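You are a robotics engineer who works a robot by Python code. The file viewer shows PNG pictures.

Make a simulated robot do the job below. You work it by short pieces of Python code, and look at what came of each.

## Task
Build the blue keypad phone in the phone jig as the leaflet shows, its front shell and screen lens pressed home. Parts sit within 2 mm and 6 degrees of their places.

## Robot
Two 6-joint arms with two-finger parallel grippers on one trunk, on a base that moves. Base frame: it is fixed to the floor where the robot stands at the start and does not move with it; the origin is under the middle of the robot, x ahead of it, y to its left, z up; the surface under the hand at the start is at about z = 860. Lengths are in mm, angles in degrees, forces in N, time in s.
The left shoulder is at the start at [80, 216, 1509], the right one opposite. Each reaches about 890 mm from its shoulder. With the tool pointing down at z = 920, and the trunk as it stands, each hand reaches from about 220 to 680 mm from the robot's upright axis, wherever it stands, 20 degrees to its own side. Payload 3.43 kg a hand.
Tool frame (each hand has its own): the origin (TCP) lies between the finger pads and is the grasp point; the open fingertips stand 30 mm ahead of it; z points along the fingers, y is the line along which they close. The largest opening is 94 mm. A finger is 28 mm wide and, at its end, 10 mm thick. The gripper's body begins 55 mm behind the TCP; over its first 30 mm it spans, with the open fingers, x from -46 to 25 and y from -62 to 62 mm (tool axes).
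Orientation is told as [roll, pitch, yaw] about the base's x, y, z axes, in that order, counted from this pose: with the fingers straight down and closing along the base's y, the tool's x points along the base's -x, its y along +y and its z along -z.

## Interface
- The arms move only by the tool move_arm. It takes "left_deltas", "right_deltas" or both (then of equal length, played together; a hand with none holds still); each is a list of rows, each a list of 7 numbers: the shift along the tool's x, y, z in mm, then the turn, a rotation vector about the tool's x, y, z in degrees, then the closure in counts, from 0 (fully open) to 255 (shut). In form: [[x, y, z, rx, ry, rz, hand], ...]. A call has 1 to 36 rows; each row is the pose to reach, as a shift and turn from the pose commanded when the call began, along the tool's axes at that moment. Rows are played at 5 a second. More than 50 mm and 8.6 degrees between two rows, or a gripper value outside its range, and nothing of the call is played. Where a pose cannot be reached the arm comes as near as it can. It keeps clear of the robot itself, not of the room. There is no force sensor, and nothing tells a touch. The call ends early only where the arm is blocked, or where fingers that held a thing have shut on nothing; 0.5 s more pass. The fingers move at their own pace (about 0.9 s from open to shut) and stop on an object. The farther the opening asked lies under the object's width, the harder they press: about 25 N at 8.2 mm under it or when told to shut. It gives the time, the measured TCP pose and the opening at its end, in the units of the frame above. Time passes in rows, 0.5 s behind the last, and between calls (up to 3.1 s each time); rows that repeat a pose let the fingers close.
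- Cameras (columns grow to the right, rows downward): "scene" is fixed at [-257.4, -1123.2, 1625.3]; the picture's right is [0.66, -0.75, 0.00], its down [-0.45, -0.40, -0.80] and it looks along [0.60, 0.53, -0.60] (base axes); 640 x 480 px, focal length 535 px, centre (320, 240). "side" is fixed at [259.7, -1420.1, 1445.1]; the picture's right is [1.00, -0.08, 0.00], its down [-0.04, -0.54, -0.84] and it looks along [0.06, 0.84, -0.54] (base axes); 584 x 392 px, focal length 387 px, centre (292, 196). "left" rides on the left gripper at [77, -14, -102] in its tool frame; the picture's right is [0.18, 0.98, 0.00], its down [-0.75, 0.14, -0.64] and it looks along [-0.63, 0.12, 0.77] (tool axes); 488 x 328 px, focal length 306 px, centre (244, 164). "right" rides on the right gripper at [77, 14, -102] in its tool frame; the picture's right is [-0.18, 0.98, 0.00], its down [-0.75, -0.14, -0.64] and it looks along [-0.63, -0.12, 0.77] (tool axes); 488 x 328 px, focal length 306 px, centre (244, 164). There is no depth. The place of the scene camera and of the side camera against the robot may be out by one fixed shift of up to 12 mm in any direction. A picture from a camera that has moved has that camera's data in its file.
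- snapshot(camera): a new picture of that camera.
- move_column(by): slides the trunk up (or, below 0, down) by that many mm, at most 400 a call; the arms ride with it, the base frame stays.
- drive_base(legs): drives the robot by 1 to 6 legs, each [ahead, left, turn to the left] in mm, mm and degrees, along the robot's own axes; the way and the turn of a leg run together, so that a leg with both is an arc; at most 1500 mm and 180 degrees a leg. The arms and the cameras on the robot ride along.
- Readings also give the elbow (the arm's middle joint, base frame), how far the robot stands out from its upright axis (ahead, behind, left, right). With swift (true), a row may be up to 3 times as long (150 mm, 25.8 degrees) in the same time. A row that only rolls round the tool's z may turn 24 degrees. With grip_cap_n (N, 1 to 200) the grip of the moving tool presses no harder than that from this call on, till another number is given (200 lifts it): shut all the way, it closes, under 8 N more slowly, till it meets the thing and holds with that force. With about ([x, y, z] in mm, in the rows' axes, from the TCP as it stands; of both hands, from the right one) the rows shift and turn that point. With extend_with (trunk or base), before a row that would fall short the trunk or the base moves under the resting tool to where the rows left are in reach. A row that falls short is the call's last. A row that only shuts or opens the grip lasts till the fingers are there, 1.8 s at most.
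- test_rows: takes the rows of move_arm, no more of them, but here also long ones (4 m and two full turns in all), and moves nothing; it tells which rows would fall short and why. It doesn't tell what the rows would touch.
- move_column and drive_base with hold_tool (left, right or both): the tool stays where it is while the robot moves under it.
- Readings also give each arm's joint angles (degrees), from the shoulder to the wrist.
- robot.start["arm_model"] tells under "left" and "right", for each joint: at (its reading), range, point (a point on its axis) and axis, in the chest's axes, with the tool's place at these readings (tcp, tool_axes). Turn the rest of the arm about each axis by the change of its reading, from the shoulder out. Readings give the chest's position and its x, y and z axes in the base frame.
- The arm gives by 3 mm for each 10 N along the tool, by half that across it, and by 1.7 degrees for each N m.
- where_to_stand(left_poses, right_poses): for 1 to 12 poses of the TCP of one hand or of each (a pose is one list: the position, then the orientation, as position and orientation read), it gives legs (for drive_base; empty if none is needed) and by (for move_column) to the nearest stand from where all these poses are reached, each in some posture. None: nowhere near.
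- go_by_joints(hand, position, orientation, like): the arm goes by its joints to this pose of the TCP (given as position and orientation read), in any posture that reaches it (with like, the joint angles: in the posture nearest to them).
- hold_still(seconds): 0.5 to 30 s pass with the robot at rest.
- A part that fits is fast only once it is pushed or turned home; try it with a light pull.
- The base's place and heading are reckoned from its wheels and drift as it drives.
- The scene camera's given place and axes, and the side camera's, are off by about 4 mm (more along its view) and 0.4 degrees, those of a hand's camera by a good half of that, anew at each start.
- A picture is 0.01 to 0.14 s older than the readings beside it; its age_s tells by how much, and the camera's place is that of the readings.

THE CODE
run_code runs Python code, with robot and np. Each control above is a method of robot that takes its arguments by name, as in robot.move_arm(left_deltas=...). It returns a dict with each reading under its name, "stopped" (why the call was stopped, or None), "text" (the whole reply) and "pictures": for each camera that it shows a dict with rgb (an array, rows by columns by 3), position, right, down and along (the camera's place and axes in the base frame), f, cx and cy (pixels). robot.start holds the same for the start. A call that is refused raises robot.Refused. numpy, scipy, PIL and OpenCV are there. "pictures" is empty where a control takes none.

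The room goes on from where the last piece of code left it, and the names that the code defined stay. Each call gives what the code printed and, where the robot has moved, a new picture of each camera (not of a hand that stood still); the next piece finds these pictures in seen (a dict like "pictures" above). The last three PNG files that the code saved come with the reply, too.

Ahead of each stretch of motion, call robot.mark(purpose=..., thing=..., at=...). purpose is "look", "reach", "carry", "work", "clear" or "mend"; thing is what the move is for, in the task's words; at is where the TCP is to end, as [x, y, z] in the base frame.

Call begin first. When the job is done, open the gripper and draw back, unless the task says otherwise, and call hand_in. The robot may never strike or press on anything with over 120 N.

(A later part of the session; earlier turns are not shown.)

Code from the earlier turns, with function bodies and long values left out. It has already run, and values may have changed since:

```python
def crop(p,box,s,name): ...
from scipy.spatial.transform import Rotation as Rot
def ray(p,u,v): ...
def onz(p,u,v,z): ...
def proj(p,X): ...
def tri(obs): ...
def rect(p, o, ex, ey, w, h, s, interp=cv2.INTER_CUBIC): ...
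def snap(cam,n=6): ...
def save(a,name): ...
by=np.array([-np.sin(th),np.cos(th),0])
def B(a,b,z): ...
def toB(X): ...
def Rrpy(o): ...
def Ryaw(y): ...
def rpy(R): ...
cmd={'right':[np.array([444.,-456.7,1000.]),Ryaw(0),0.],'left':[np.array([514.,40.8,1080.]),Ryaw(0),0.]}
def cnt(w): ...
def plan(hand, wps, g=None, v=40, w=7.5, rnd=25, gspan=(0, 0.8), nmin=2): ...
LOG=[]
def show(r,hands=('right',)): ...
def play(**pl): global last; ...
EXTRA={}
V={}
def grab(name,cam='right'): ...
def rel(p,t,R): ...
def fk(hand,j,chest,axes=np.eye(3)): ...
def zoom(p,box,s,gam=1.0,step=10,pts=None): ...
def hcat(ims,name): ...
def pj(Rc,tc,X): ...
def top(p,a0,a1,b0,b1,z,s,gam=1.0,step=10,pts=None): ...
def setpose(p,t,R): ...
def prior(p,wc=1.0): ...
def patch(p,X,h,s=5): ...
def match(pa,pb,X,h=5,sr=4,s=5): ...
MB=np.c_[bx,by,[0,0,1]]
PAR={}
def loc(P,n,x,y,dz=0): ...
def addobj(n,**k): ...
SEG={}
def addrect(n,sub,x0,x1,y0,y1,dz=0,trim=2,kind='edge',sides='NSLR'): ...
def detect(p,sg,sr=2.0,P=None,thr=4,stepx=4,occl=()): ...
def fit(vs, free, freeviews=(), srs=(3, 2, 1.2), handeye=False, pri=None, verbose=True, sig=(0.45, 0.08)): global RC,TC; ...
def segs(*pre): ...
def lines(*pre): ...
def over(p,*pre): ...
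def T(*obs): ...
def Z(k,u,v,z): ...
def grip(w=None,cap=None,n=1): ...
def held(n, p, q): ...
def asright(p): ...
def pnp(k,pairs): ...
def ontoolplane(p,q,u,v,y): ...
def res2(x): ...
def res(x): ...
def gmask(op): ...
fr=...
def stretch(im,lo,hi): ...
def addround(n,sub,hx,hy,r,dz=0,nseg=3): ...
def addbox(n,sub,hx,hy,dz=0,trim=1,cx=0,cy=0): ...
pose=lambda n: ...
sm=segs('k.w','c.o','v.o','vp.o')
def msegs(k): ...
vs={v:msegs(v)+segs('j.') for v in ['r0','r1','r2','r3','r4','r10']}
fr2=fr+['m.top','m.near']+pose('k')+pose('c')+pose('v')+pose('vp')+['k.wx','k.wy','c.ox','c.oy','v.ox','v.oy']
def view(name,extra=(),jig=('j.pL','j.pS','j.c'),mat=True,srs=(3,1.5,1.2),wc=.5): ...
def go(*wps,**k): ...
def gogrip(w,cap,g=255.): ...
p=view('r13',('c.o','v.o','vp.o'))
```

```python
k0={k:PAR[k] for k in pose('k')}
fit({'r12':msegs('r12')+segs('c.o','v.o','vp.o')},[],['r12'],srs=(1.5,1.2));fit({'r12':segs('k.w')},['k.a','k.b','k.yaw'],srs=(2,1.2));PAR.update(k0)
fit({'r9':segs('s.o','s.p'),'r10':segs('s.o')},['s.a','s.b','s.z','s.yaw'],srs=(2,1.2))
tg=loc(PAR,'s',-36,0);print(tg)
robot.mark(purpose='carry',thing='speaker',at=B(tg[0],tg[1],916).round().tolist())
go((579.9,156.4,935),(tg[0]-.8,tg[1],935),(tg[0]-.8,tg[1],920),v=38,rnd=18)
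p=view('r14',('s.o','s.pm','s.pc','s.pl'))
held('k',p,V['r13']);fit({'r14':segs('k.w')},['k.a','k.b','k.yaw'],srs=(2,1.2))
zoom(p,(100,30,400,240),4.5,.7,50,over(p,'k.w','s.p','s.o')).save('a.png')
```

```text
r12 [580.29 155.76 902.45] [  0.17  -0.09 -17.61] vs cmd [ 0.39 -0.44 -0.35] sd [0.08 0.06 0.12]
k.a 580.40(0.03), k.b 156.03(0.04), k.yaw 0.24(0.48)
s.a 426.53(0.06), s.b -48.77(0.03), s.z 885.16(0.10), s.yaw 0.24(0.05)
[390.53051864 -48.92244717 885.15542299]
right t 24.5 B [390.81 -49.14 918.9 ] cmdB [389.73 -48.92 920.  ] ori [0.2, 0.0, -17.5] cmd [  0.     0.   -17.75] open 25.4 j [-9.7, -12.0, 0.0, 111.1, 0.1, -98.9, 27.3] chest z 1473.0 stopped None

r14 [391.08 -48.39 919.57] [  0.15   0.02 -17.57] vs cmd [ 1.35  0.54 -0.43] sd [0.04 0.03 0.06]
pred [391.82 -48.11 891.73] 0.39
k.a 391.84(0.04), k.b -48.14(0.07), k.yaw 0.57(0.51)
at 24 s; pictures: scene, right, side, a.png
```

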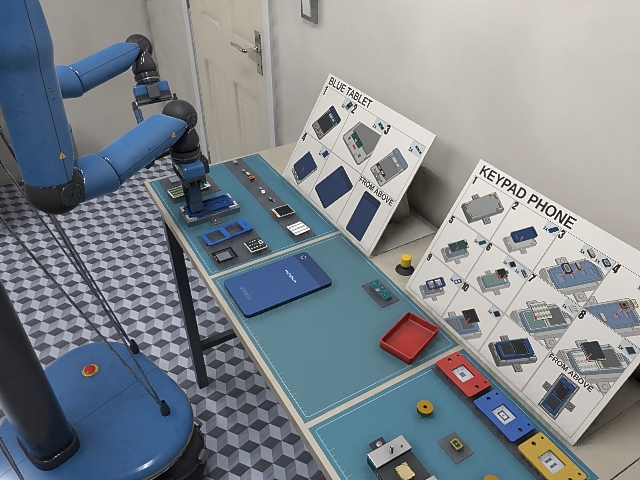

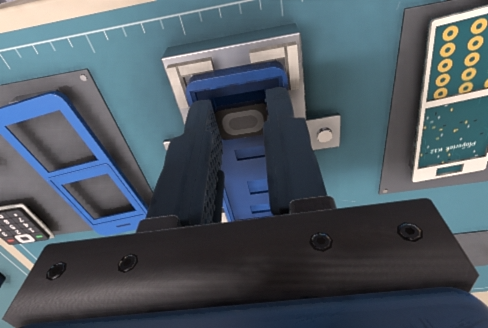

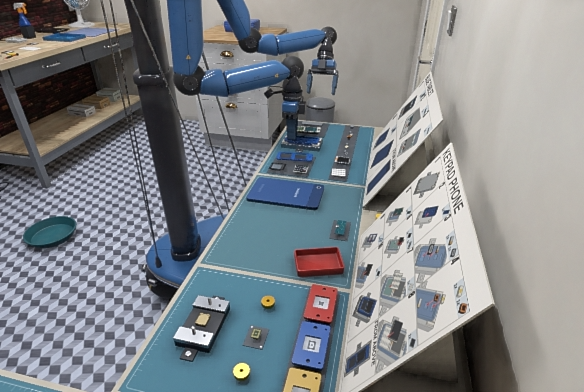

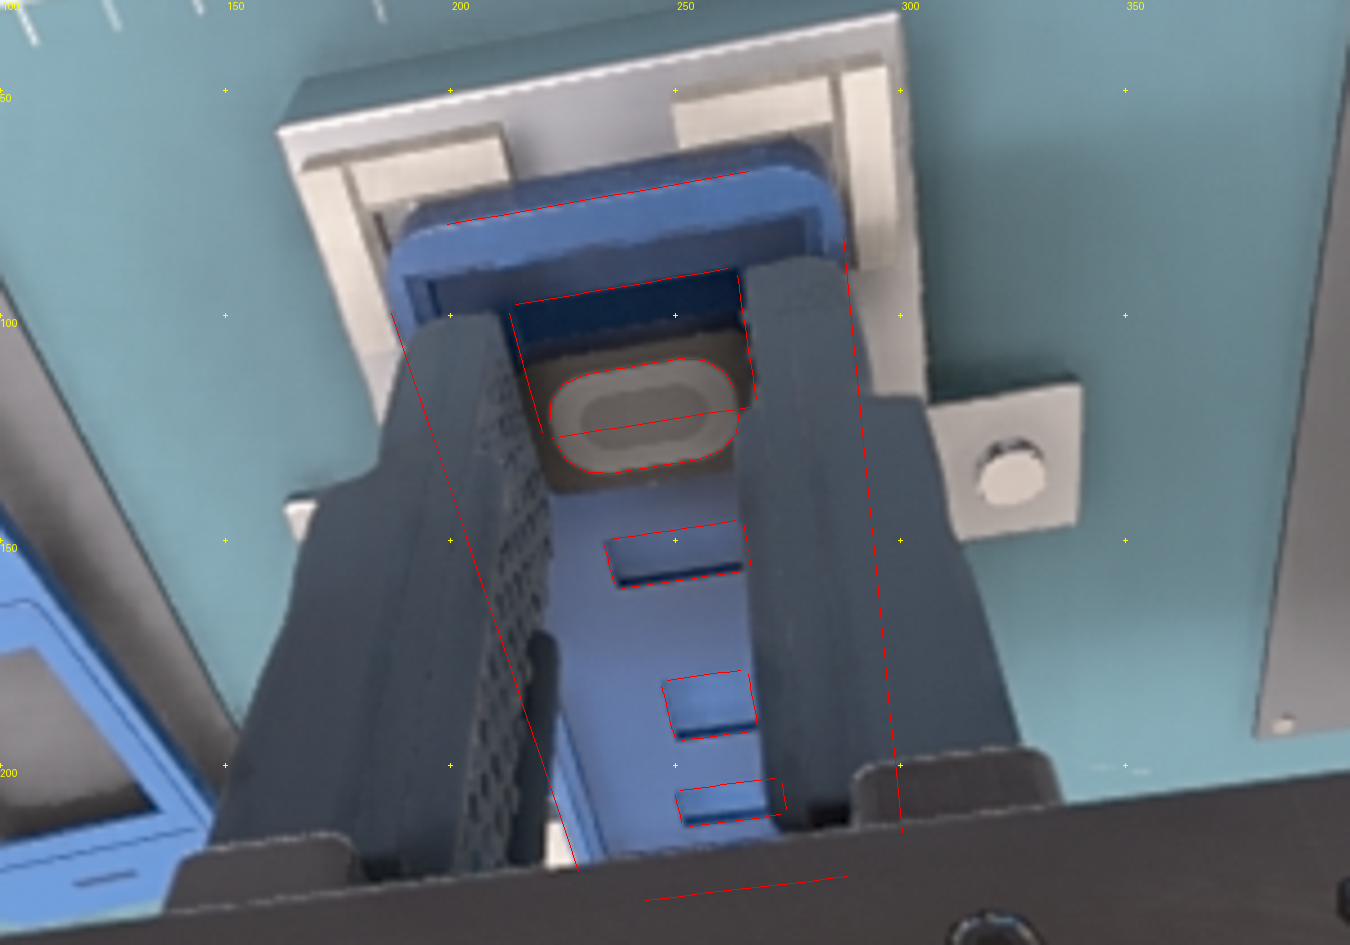

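```python
def nudge(da,db,dz,dyaw=0,**k):
    c=toB(cmd['right'][0]);k.setdefault('v',5)
    return play(right=plan('right',[(B(c[0]+da,c[1]+db,c[2]+dz),Rot.from_euler('z',dyaw,degrees=True).as_matrix()@cmd['right'][1])],**k))
nudge(-1.15,-.7,-3.9)
p=view('r15',('s.o','s.psS','s.pm','s.pc','s.pl'))
held('k',p,V['r14']);fit({'r15':segs('k.w')},['k.a','k.b','k.yaw'],srs=(2,1.2))
fit({'r15':segs('s.o','s.psS','s.pm','s.pc','s.pl')},['s.a','s.b','s.yaw'],srs=(1.5,1.2));print(loc(PAR,'s',-36,0))
zoom(p,(170,60,320,170),8,.55).save('a.png')
```

```text
right t 25.3 B [389.32 -49.41 915.6 ] cmdB [388.58 -49.62 916.1 ] ori [0.2, -0.1, -17.5] cmd [  0.     0.   -17.75] open 25.4 j [-9.7, -12.3, 0.0, 110.5, 0.1, -98.1, 27.2] chest z 1473.1 stopped None

r15 [389.52 -49.6  915.2 ] [ 1.600e-01  1.000e-02 -1.757e+01] vs cmd [ 0.94  0.02 -0.9 ] sd [0.04 0.03 0.06]
pred [390.29 -49.35 887.36] 0.57
k.a 390.29(0.04), k.b -49.34(0.07), k.yaw 0.58(0.50)
s.a 426.57(0.04), s.b -48.83(0.08), s.yaw 0.10(0.23)
[390.56909487 -48.89682036 885.15542299]
at 25 s; pictures: scene, right, side, a.png
```

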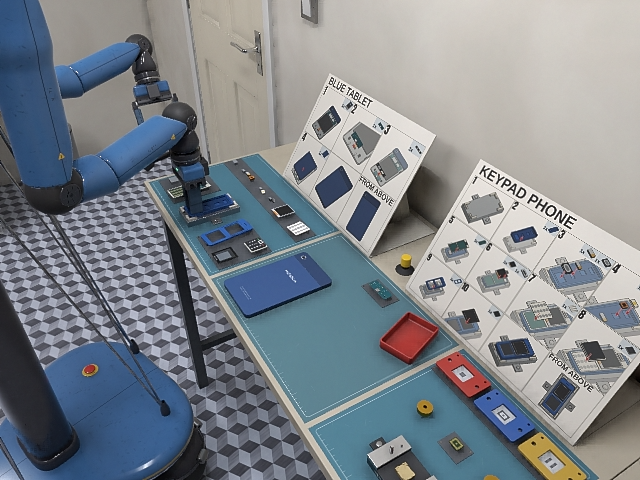

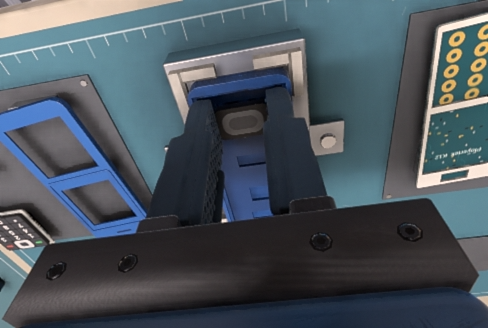

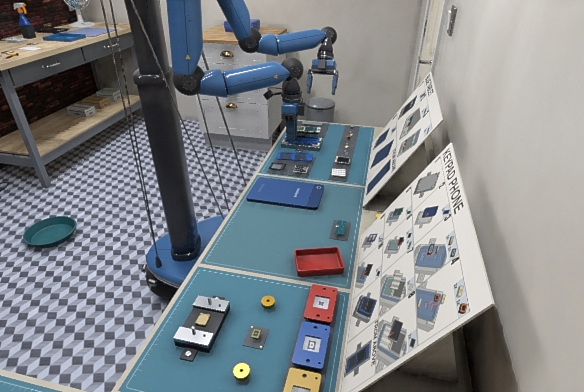

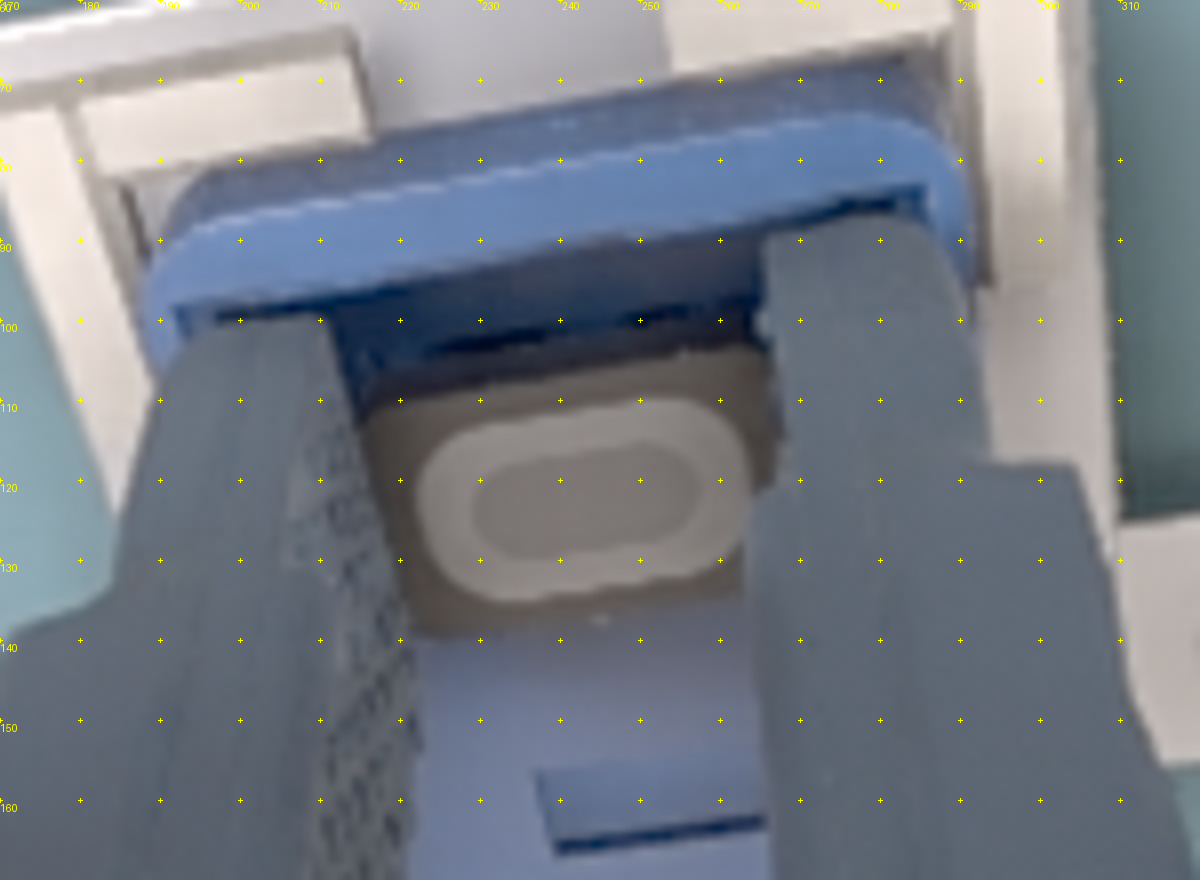

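```python
addobj('s',a=426.54,b=-48.77,yaw=.22)
nudge(.42,.5,.3,nmin=1)
p=view('r16',('s.o','s.psS','s.pm','s.pc','s.pl'))
held('k',p,V['r15']);fit({'r16':segs('k.w')},['k.a','k.b','k.yaw'],srs=(2,1.2));print(loc(PAR,'s',-36,0))
```

```text
right t 26.0 B [390.77 -50.31 916.3 ] cmdB [389.   -49.12 916.4 ] ori [0.2, -0.1, -17.5] cmd [  0.     0.   -17.75] open 25.4 j [-9.7, -12.3, 0.0, 110.7, 0.1, -98.2, 27.2] chest z 1473.0 stopped None

r16 [389.47 -49.64 916.09] [  0.17  -0.   -17.53] vs cmd [ 0.47 -0.52 -0.31] sd [0.04 0.03 0.06]
pred [390.25 -49.38 888.25] 0.63
k.a 390.25(0.04), k.b -49.38(0.07), k.yaw 0.60(0.50)
[390.54026538 -48.90822974 885.15542299]
at 26 s; pictures: scene, side
```

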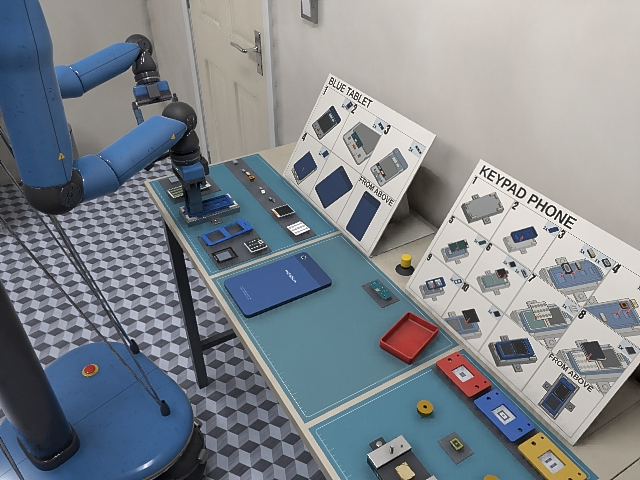

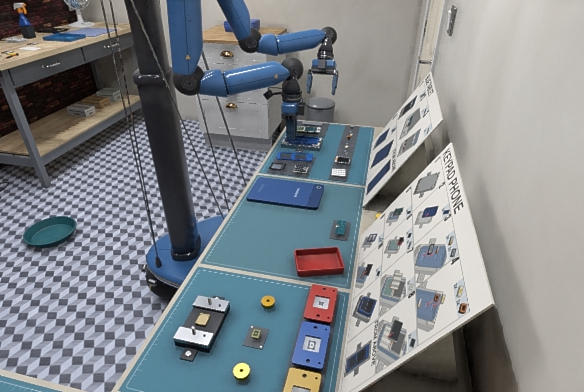

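```python
p=view('r17',('s.o','s.psS','s.pm','s.pc','s.pl'))
held('k',p,V['r16'])
for c,l in LOG[-7:]: print(l['t'],l['chest position'],l['chest axes'][2],l['robot x, y, heading'],l['right_joint angles'])
```

```text
r17 [389.47 -49.64 916.09] [  0.17  -0.   -17.53] vs cmd [ 0.47 -0.52 -0.31] sd [0.04 0.03 0.06]
pred [390.25 -49.38 888.25] 0.6
17.6 [0.9, -0.2, 1473.0] [0.0003, 0.0001, 1.0] [0.2, -3.1, -0.2] [-14.3, 18.0, 0.0, 81.2, 0.0, -99.2, 31.8]
19.4 [0.8, -0.4, 1473.1] [0.0002, -0.0001, 1.0] [0.2, -3.1, -0.2] [-19.4, 36.2, 0.0, 44.5, 0.1, -80.4, 36.9]
20.5 [0.9, -0.2, 1473.0] [0.0003, 0.0001, 1.0] [0.2, -3.1, -0.2] [-19.4, 36.9, 0.0, 41.6, 0.1, -78.4, 36.9]
21.8 [0.7, -0.2, 1473.1] [0.0001, 0.0001, 1.0] [0.2, -3.1, -0.2] [-19.5, 36.8, 0.0, 42.1, 0.1, -78.8, 37.0]
24.5 [1.3, -0.2, 1473.0] [0.0006, 0.0001, 1.0] [0.2, -3.1, -0.2] [-9.7, -12.0, 0.0, 111.1, 0.1, -98.9, 27.3]
25.3 [0.7, -0.3, 1473.1] [0.0002, 0.0, 1.0] [0.2, -3.1, -0.2] [-9.7, -12.3, 0.0, 110.5, 0.1, -98.1, 27.2]
26.0 [0.7, -0.3, 1473.0] [0.0002, 0.0, 1.0] [0.2, -3.1, -0.2] [-9.7, -12.3, 0.0, 110.7, 0.1, -98.2, 27.2]
at 26 s; pictures: none, as the robot has not moved
```

```python
nudge(.4,.5,-.2,nmin=1)
p=view('r18',('s.o','s.psS','s.pm','s.pc','s.pl'))
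held('k',p,V['r17']);fit({'r18':segs('k.w')},['k.a','k.b','k.yaw'],srs=(2,1.2));print(loc(PAR,'s',-36,0))
```

```text
right t 26.5 B [390.58 -50.05 915.2 ] cmdB [389.4  -48.62 916.2 ] ori [0.2, 0.0, -17.5] cmd [  0.     0.   -17.75] open 25.4 j [-9.8, -12.1, 0.0, 110.4, 0.1, -98.2, 27.3] chest z 1473.0 stopped None

r18 [389.91 -49.18 915.61] [  0.18   0.02 -17.54] vs cmd [ 0.51 -0.56 -0.59] sd [0.04 0.03 0.06]
pred [390.67 -48.91 887.77] 0.59
k.a 390.67(0.04), k.b -48.91(0.07), k.yaw 0.60(0.50)
[390.54026538 -48.90822974 885.15542299]
at 27 s; pictures: scene, side
```

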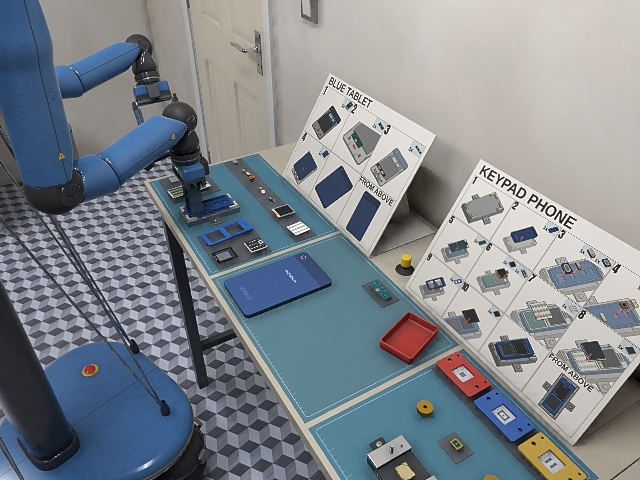

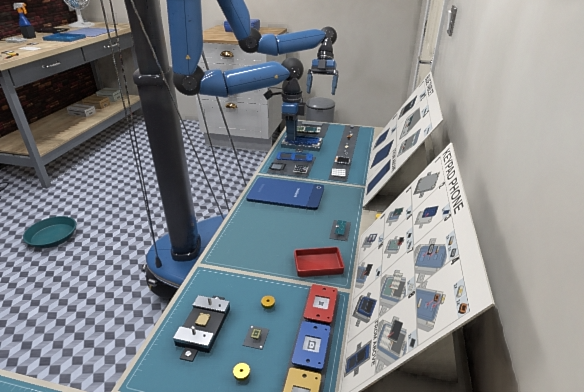

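```python
robot.mark(purpose='clear',thing='speaker',at=B(390,-49,940).round().tolist())
grip(31)
p=view('r19',('s.o','s.pm','s.pc','s.pl'))
PAR['k.z']=882.8;fit({'r19':segs('k.w')},['k.a','k.b','k.yaw'],srs=(3,2,1.2))
zoom(p,(170,60,320,170),8,.55,10,over(p,'s.ps')).save('a.png')
```

```text
right t 27.3 B [390.74 -49.9  915.2 ] cmdB [389.4  -48.62 916.2 ] ori [0.1, 0.0, -17.5] cmd [  0.     0.   -17.75] open 31.6 j [-9.8, -12.1, 0.0, 110.3, 0.1, -98.2, 27.3] chest z 1473.0 stopped None

r19 [390.3  -48.64 915.3 ] [  0.11   0.04 -17.58] vs cmd [ 0.9  -0.02 -0.9 ] sd [0.04 0.03 0.06]
k.a 390.44(0.04), k.b -48.99(0.04), k.yaw 0.44(0.50)
at 27 s; pictures: scene, right, side, a.png
```

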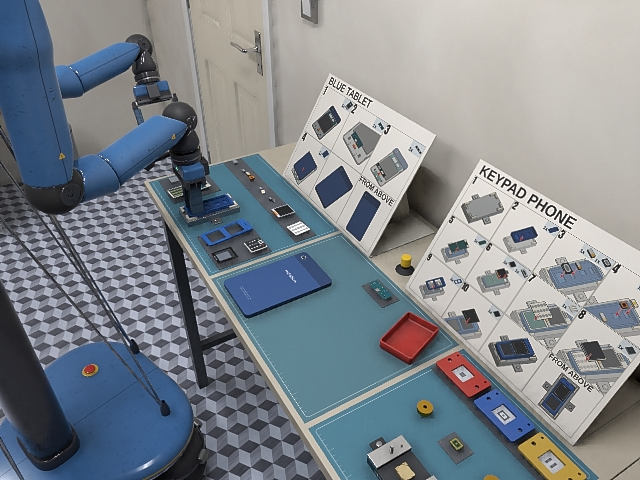

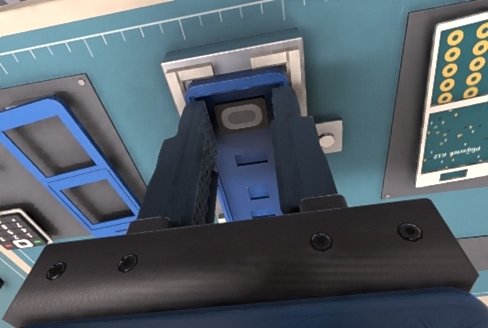

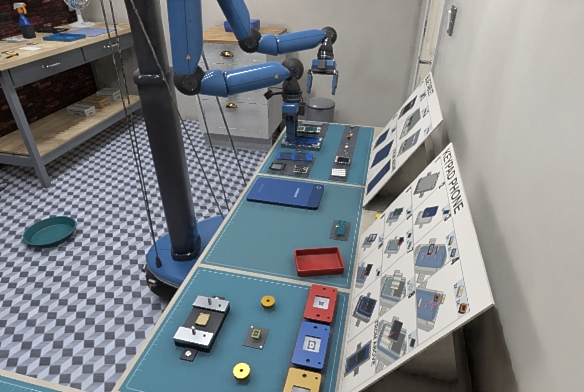

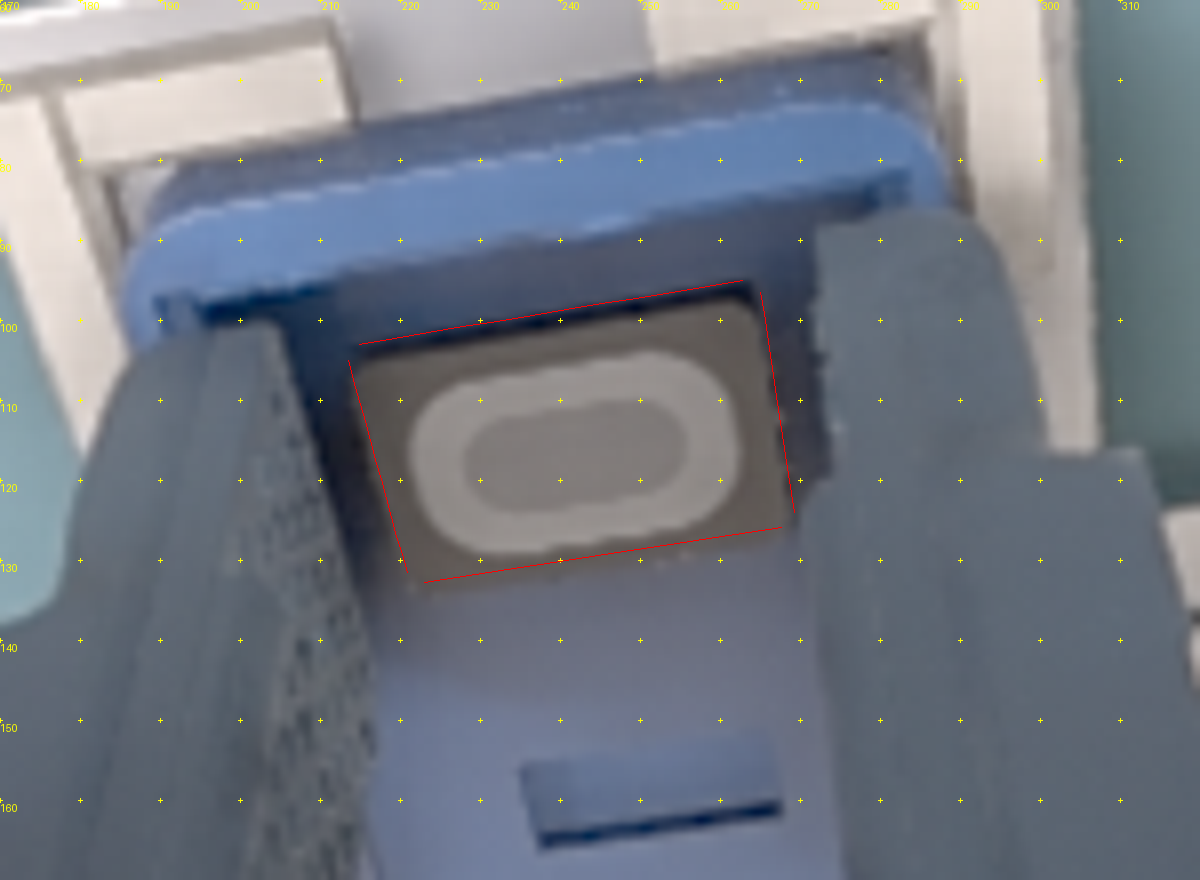

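```python
robot.mark(purpose='reach',thing='vibration motor',at=B(585,69.5,895.3).round().tolist())
go((389.4,-48.6,935),(584.7,69.5,925,69.9),(584.7,69.5,905),g=cnt(20),gspan=(.3,1),v=38,w=8.3,rnd=14)
p=view('r20',('vp.o',))
fit({k:segs('v.o','c.o') for k in ['r10','r11','r12','r20']},pose('v')+pose('c')+['v.ox','v.oy'],srs=(2,1.2),verbose=2)
zoom(p,(0,0,488,260),3,.8,50,over(p,'m.','Tm.st','v.','vp.','c.')).save('a.png')
```

```text
right t 30.5 B [586.72  67.93 903.3 ] cmdB [584.7  69.5 905. ] ori [0.1, -0.1, 69.9] cmd [ 0.   0.  69.9] open 20.4 j [-11.3, 26.2, 0.0, 60.4, 0.1, -86.7, -58.6] chest z 1473.0 stopped None

r20 [585.77  68.24 904.9 ] [3.000e-02 0.000e+00 6.987e+01] vs cmd [ 1.07 -1.26 -0.1 ] sd [0.1  0.28 0.1 ]
v.a 585.70(0.08), v.b 73.12(0.11), v.z 867.22(0.15), v.yaw -2.02(0.47), c.a 580.30(0.06), c.b 37.06(0.05), c.z 876.07(0.07), c.yaw 0.27(0.70), v.ox 4.02(0.04), v.oy 9.04(0.06)
r10 c.oN n4 -0.07~0.02; r10 c.oS n4 -0.06~0.03; r10 c.oL n4 0.11~0.04; r10 c.oR n4 -0.01~0.02; r10 v.oN n7 0.10~0.08; r10 v.oS n7 -0.02~0.02; r10 v.oL n3 -0.41~0.03; r10 v.oR n3 -0.71~0.04; r11 c.oN n4 -0.12~0.07; r11 c.oS n4 0.01~0.06; r11 c.oL n4 -0.04~0.01; r11 c.oR n4 0.12~0.02; r11 v.oN n7 -0.09~0.06; r11 v.oS n7 -0.11~0.06; r11 v.oL n3 0.08~0.07; r11 v.oR n3 0.04~0.01; r12 c.oN n4 -0.13~0.06; r12 c.oS n4 0.09~0.06; r12 c.oL n4 -0.10~0.01; r12 c.oR n4 0.10~0.02; r12 v.oN n7 -0.06~0.04; r12 v.oS n7 -0.08~0.03; r12 v.oL n3 0.10~0.06; r12 v.oR n3 0.05~0.01; r20 c.oN n4 0.89~0.01; r20 c.oR n4 -0.11~0.11; r20 v.oN n7 0.06~0.07; r20 v.oS n7 0.53~0.05
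at 31 s; pictures: scene, right, side, a.png
```

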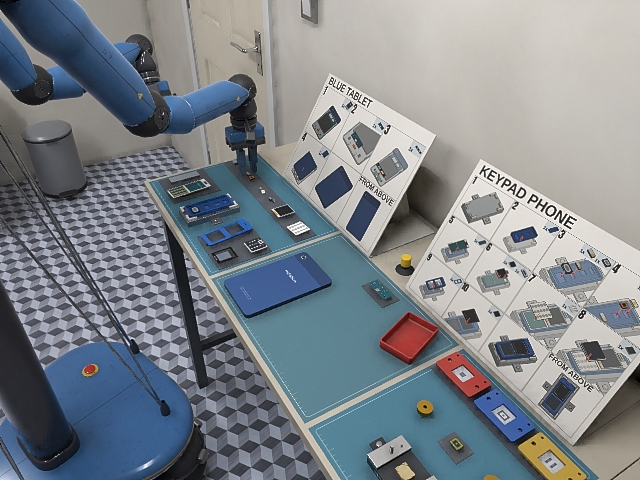

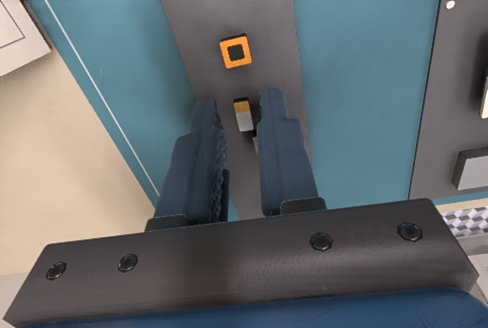

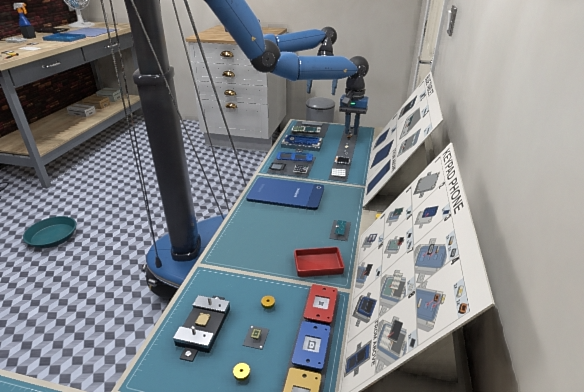

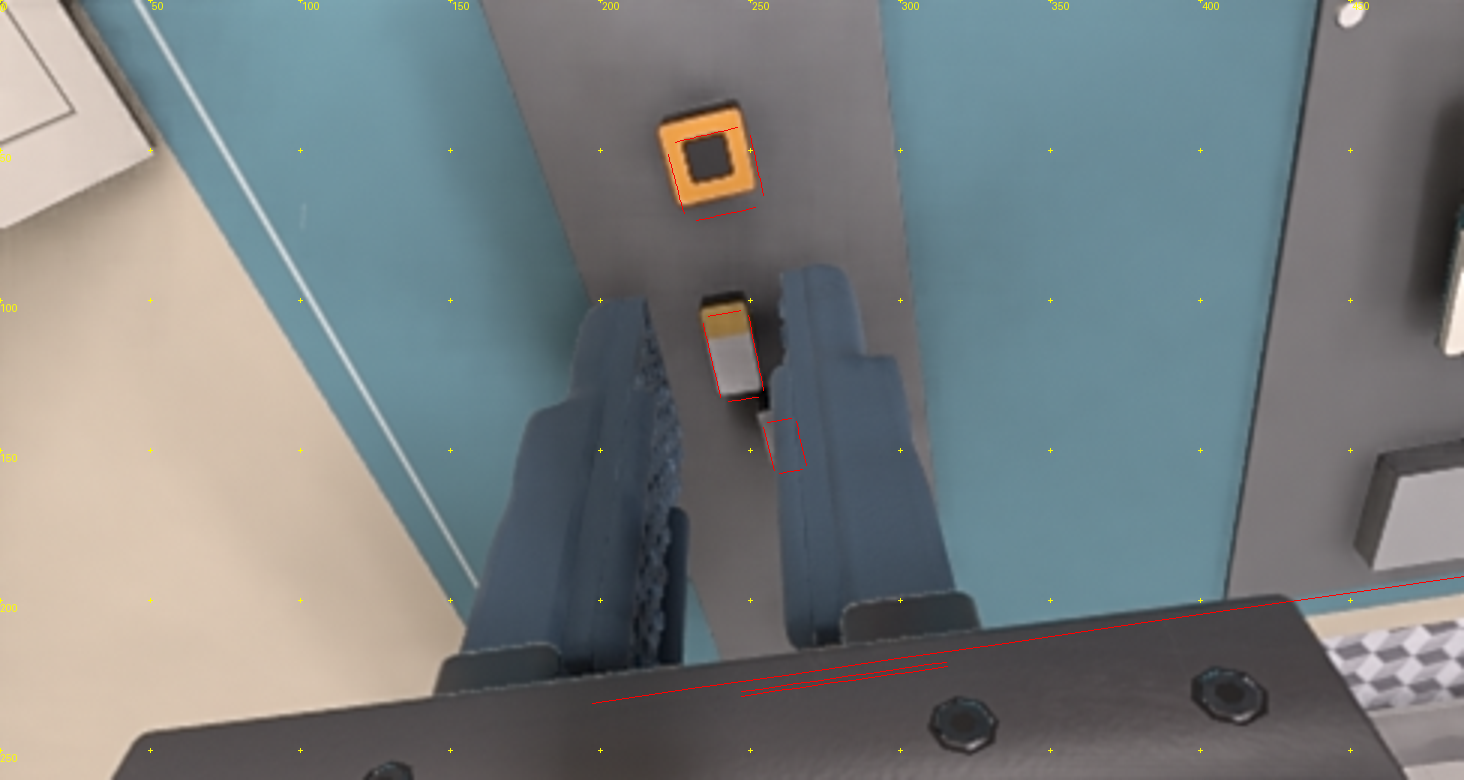

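```python
p=V['r20'];setpose(p,p['t']+by*2.7,p['Rt'])
fit({'r20':msegs('r20')+segs('c.o')},[],['r20'],srs=(3,2,1.2),sig=(1.2,.1),verbose=2)
hcat([zoom(p,(205,25,285,160),7,.7,10,over(p,'v.','vp.','c.')),zoom(V['r12'],(70,110,150,165),10,.7,10,over(V['r12'],'v.','vp.'))],'a.png')
```

```text
r20 [585.49  70.94 904.96] [-0.14  0.1  69.85] vs cmd [ 0.79  1.44 -0.04] sd [0.08 0.07 0.09]
r20 m.wN n57 -0.03~0.04; r20 Tm.tlNnear n61 -0.05~0.06; r20 Tm.tlLtop n14 -0.09~0.06; r20 Tm.stNtop n22 -0.17~0.10; r20 Tm.stStop n26 0.05~0.33; r20 c.oN n4 0.49~0.02; r20 c.oL n4 0.29~0.04; r20 c.oR n4 -0.09~0.02
at 31 s; pictures: a.png
```

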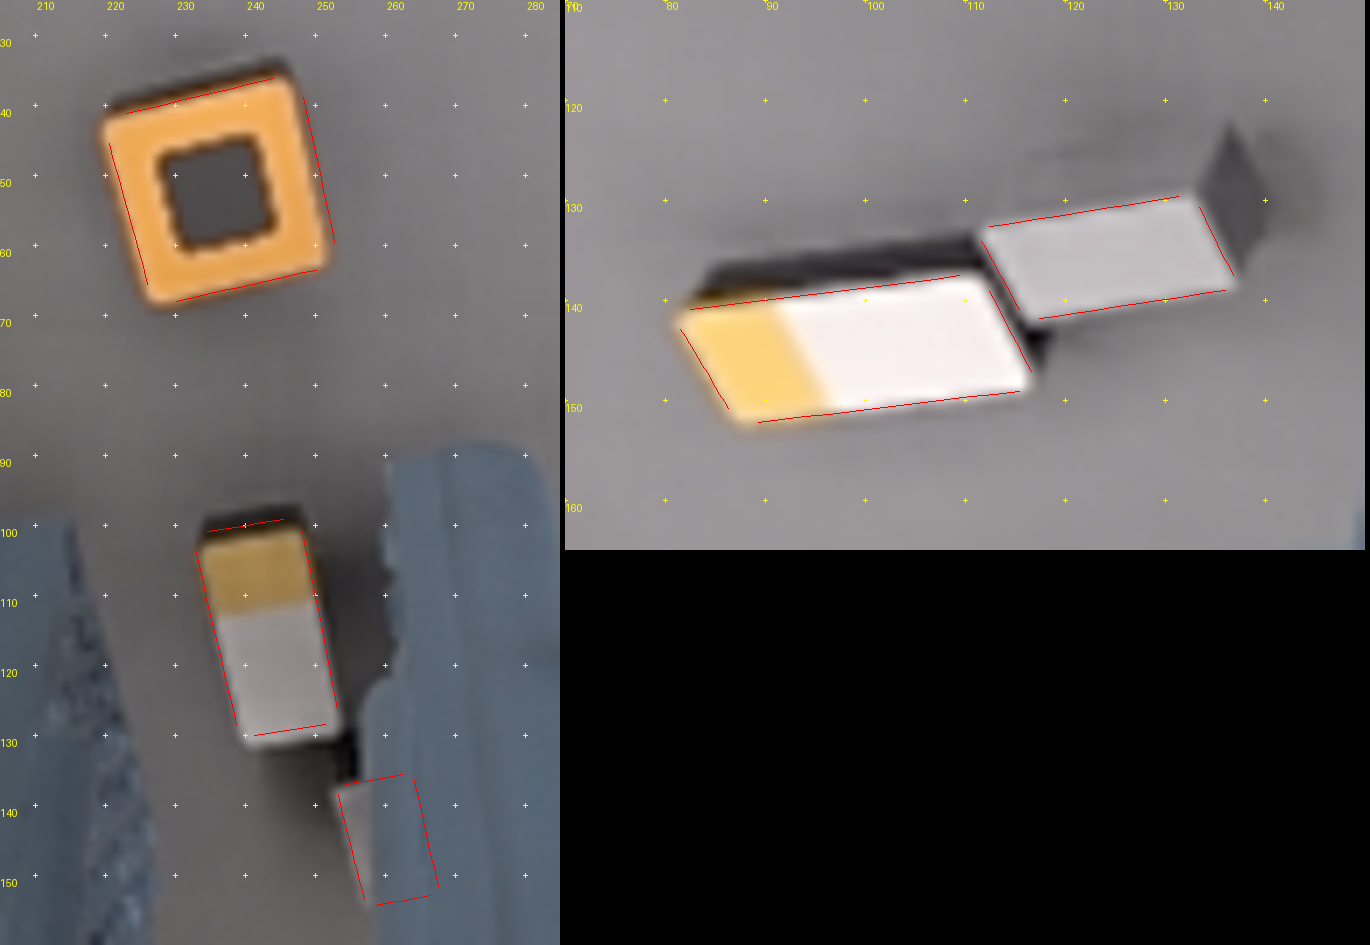

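```python
addobj('v',a=585.4,b=73.55,z=867.7);addobj('c',a=580.6,b=36.9,z=875.6)
addbox('c','i',3.05,3.05,trim=.0)
sm2=segs('c.o','v.o','vp.o')
V['r20']['prior']=(V['r20']['prior'][0]+by*1.8,V['r20']['prior'][1])
vs={k:msegs(k)+sm2 for k in ['r10','r11','r12','r20']}
fit(vs,pose('v')+pose('c')+pose('vp')+['v.ox','v.oy','c.ox','c.oy'],['r11','r12','r20'],srs=(2,1.5),verbose=2)
```

```text
v.a 585.76(0.08), v.b 73.51(0.06), v.z 867.18(0.14), v.yaw -2.06(0.44), c.a 580.99(0.09), c.b 36.69(0.08), c.z 875.05(0.15), c.yaw 0.35(0.58), vp.a 580.59(0.10), vp.b 91.80(0.07), vp.z 870.25(0.17), vp.yaw 0.25(0.72), v.ox 3.98(0.04), v.oy 9.01(0.04), c.ox 5.98(0.04), c.oy 6.01(0.04)
r11 [580.49 155.85 908.9 ] [  0.19  -0.13 -17.54] vs cmd [ 0.79 -0.15 -0.1 ] sd [0.1  0.07 0.16]
r12 [580.58 155.79 901.88] [  0.18  -0.13 -17.55] vs cmd [ 0.68 -0.41 -0.92] sd [0.09 0.06 0.16]
r20 [585.74  70.24 904.91] [2.000e-02 2.000e-02 6.986e+01] vs cmd [ 1.04  0.74 -0.09] sd [0.07 0.14 0.09]
r10 m.wN n97 -0.03~0.11; r10 m.wL n36 -0.05~0.07; r10 Tm.stNtop n88 0.04~0.08; r10 Tm.stSnear n93 0.03~0.08; r10 Tm.stLtop n24 0.02~0.18; r10 c.oN n4 0.10~0.02; r10 c.oS n4 -0.16~0.03; r10 c.oL n4 -0.06~0.03; r10 c.oR n4 -0.10~0.03; r10 v.oN n7 0.06~0.03; r10 v.oS n7 -0.08~0.03; r10 v.oL n3 0.06~0.04; r10 v.oR n3 -0.14~0.04; r10 vp.oN n5 -0.02~0.01; r10 vp.oS n5 0.01~0.04; r10 vp.oL n3 -0.07~0.03; r10 vp.oR n3 0.01~0.05; r11 m.wN n67 -0.11~0.07; r11 m.wL n29 -0.05~0.03; r11 Tm.stNtop n67 0.05~0.11; r11 Tm.stSnear n6 0.07~0.05; r11 Tm.stLtop n8 -0.09~0.12; r11 c.oN n4 0.08~0.06; r11 c.oS n4 -0.10~0.05; r11 c.oL n4 -0.07~0.01; r11 c.oR n4 0.11~0.03; r11 v.oN n7 0.02~0.08; r11 v.oS n7 -0.04~0.07; r11 v.oL n3 0.03~0.05; r11 v.oR n3 -0.01~0.02; r11 vp.oN n5 -0.05~0.04; r11 vp.oS n5 0.01~0.05; r11 vp.oL n3 0.06~0.02; r12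 m.wN n43 -0.12~0.08; r12 m.wL n30 -0.07~0.03; r12 Tm.stNtop n65 0.06~0.13; r12 Tm.stSnear n4 0.13~0.03; r12 Tm.stLtop n8 0.07~0.04; r12 c.oN n4 0.07~0.07; r12 c.oS n4 -0.03~0.06; r12 c.oL n4 -0.09~0.01; r12 c.oR n4 0.14~0.02; r12 v.oN n7 0.01~0.05; r12 v.oS n7 -0.08~0.03; r12 v.oL n3 0.03~0.04; r12 v.oR n3 -0.02~0.01; r12 vp.oN n5 -0.01~0.07; r12 vp.oS n5 -0.07~0.06; r12 vp.oL n3 -0.02~0.01; r20 m.wN n56 -0.09~0.08; r20 Tm.tlNnear n43 -0.10~0.08; r20 Tm.tlLtop n15 0.01~0.05; r20 Tm.stNtop n33 -0.11~0.35; r20 Tm.stStop n26 0.40~0.27; r20 c.oN n4 -0.18~0.03; r20 c.oS n4 0.20~0.03; r20 c.oL n4 0.13~0.04; r20 c.oR n4 -0.07~0.02; r20 v.oN n7 -0.10~0.04; r20 v.oS n7 0.19~0.02; r20 v.oL n3 -0.13~0.04; r20 v.oR n3 0.09~0.00; r20 vp.oN n5 0.04~0.04
at 31 s; pictures: none, as the robot has not moved
```

```python
c=toB(cmd['right'][0]);gogrip((c[0],c[1]-.6,c[2]-9.9),10)
OFF=np.array([0.,0.,0.])
def view(name,extra=(),jig=('j.pL','j.pS','j.c'),mat=True,srs=(3,1.5,1.2),off=None,verbose=1):
    # start from the commanded pose plus the last seen offset
    p=grab(name);prior(p,.5)
    t=(p['prior'][0]+2*(p['cmd'][0]+MB@(OFF if off is None else np.array(off,float))))/3
    p['prior']=(t,p['prior'][1]);setpose(p,*p['prior'])
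    fit({name:(msegs(name) if mat else [])+segs(*jig,*extra)},[],[name],srs=srs,sig=(.8,.08),verbose=verbose)
    OFF[:]=toB(p['t'])-toB(p['cmd'][0]);return p
p=view('r21',('c.o',),off=(1,1.2,-.5))
fit({'r21':segs('v.o')},['v.a','v.b'],srs=(2,1.2),verbose=2)
zoom(p,(190,30,300,160),8,.6,10,over(p,'v.','vp.','c.o')).save('a.png')
```

```text
right t 32.9 B [583.75  68.33 893.8 ] cmdB [584.7  68.9 895.1] ori [0.1, -0.1, 69.9] cmd [ 0.   0.  69.9] open 7.2 j [-11.2, 26.6, 0.0, 58.1, 0.2, -84.8, -58.5] chest z 1473.1 stopped None

r21 [584.86  69.25 895.13] [ 3.000e-02 -7.000e-02  6.977e+01] vs cmd [0.16 0.35 0.03] sd [0.05 0.06 0.08]
v.a 585.76(10.00), v.b 73.51(10.00)
at 33 s; pictures: scene, right, side, a.png
```

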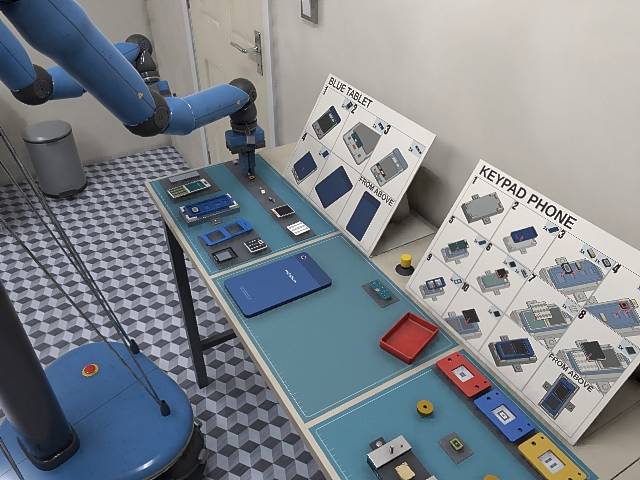

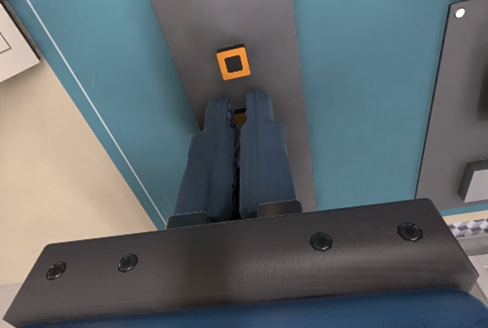

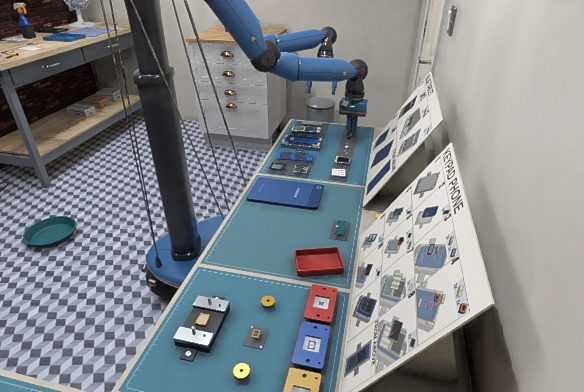

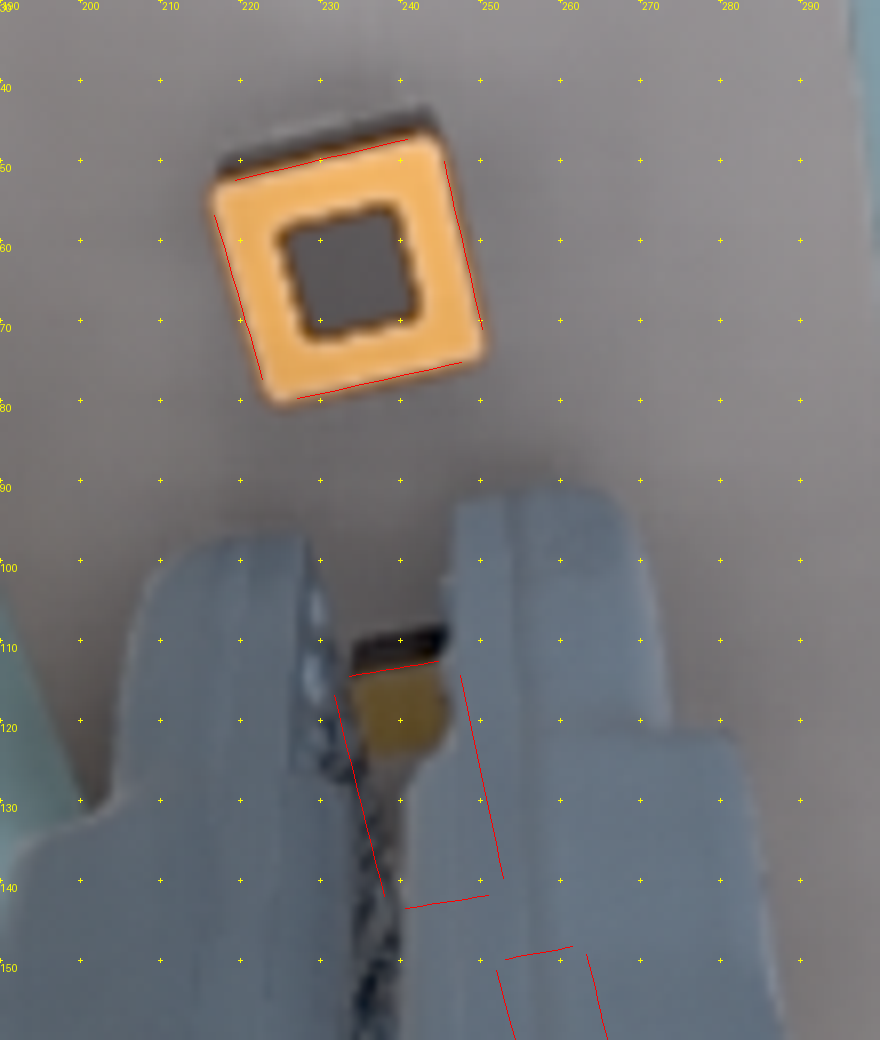

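```python
def intool(n,p): return p['Rt'].T@(B(PAR[n+'.a'],PAR[n+'.b'],PAR[n+'.z'])-p['t'])
def at(p,x): return toB(p['t']+p['Rt']@np.asarray(x,float))
hv=intool('v',p);print(hv);hv[1]=0.05
def go(*wps,settle=0,**k):
    rows,end=plan('right',[(B(*w[:3]),Ryaw(w[3]) if len(w)>3 else None) for w in wps],**k)
    return play(right=(rows+[rows[-1]]*settle,end))
def nudge(da,db,dz,dyaw=0,**k):
    c=toB(cmd['right'][0]);k.setdefault('v',5);k.setdefault('nmin',1)
    return go((c[0]+da,c[1]+db,c[2]+dz,rpy(cmd['right'][1])[2]+dyaw),**k)
tg=loc(PAR,'s',-6,0)
robot.mark(purpose='carry',thing='vibration motor',at=B(tg[0],tg[1]-4.3,911).round().tolist())
go((584.7,68.9,932),(tg[0]-.8,tg[1]-5.0,932,72.28),(tg[0]-.8,tg[1]-5.0,916.3),v=38,rnd=16,settle=1)
p=view('r22',('s.o','s.pc','s.pl'),off=(.9,.7,-.7))
print('motor',at(p,hv).round(2),'target',tg.round(2))
fit({'r19':segs('k.w'),'r22':segs('k.w')},pose('k'),srs=(2,1.2))
zoom(p,(80,20,420,200),4,.6,50,over(p,'k.w','s.p','s.o')).save('a.png')
```

```text
[-4.24873125 -0.74950887 27.95774263]
right t 35.2 B [418.78 -55.93 916.9 ] cmdB [419.74 -53.79 916.3 ] ori [0.0, 0.0, 72.2] cmd [ 0.    0.   72.28] open 7.2 j [-6.1, -8.5, 0.0, 107.3, 0.1, -98.7, -66.0] chest z 1473.0 stopped None

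r22 [418.81 -54.82 916.39] [ 3.000e-02 -1.300e-01  7.207e+01] vs cmd [-0.93 -1.02  0.09] sd [0.04 0.05 0.06]
motor [418.74 -50.5  888.44] target [420.54 -48.79 885.16]
k.a 390.27(0.03), k.b -48.95(0.03), k.z 883.08(0.06), k.yaw 0.56(0.39)
at 35 s; pictures: scene, right, side, a.png
```

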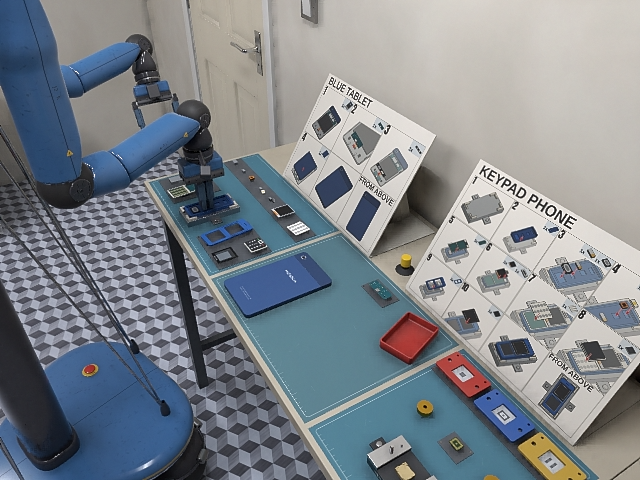

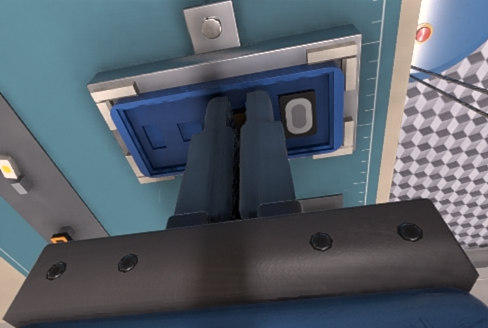

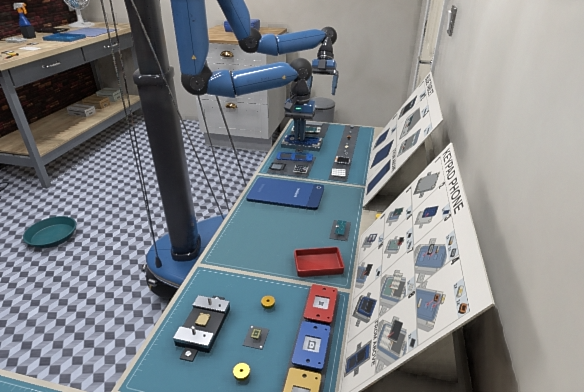

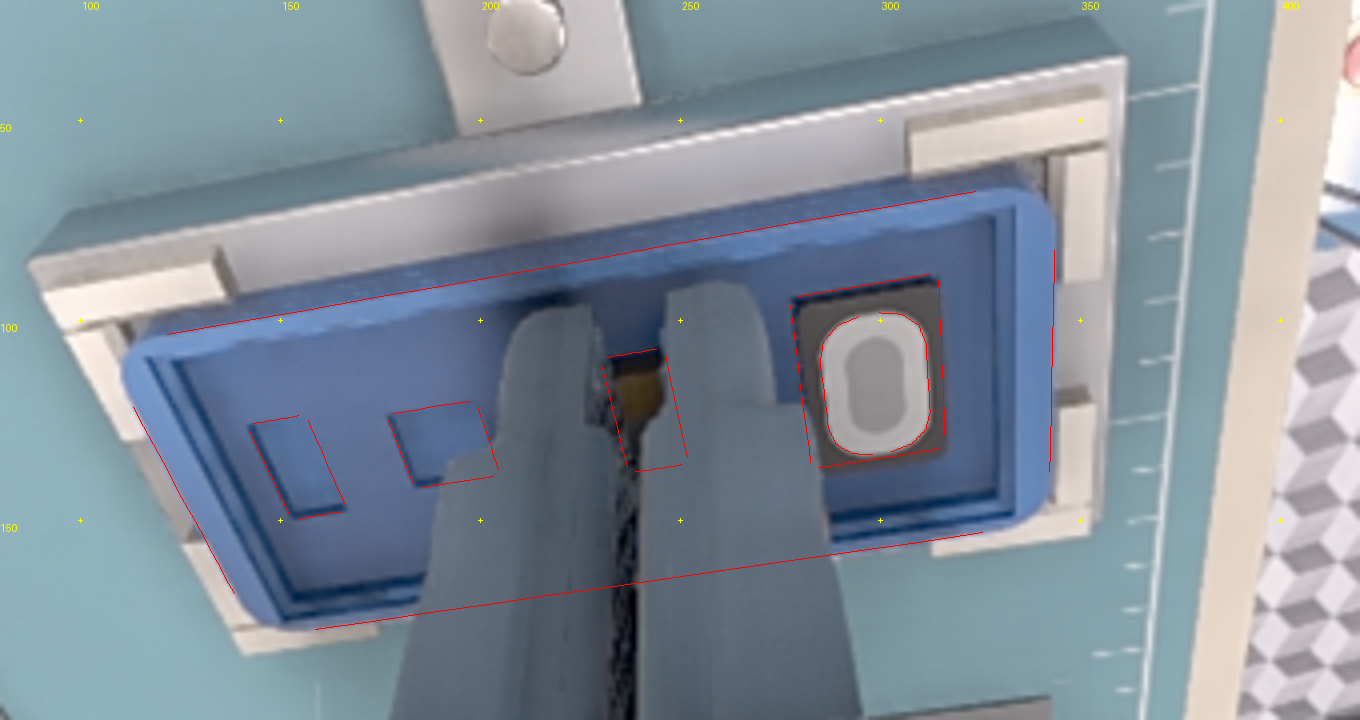

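```python
nudge(1.8,1.7,-2,.1,settle=2)
p=view('r23',('s.o','s.pc','s.pl','k.w'))
print('motor',at(p,hv).round(2),'target',tg.round(2))
hcat([zoom(V['r21'],(215,85,265,135),12,.5),zoom(p,(215,85,265,135),12,.5,10,over(p,'s.pm'))],'a.png')
```

```text
right t 36.3 B [421.23 -54.08 913.9 ] cmdB [421.54 -52.09 914.3 ] ori [0.0, 0.0, 72.2] cmd [ 0.    0.   72.38] open 7.2 j [-6.5, -8.0, 0.0, 106.4, 0.1, -98.3, -65.7] chest z 1473.0 stopped None

r23 [420.28 -52.07 913.93] [ 4.000e-02 -1.100e-01  7.206e+01] vs cmd [-1.26  0.02 -0.37] sd [0.03 0.04 0.05]
motor [420.2  -47.77 885.98] target [420.54 -48.79 885.16]
at 36 s; pictures: scene, side, a.png
```

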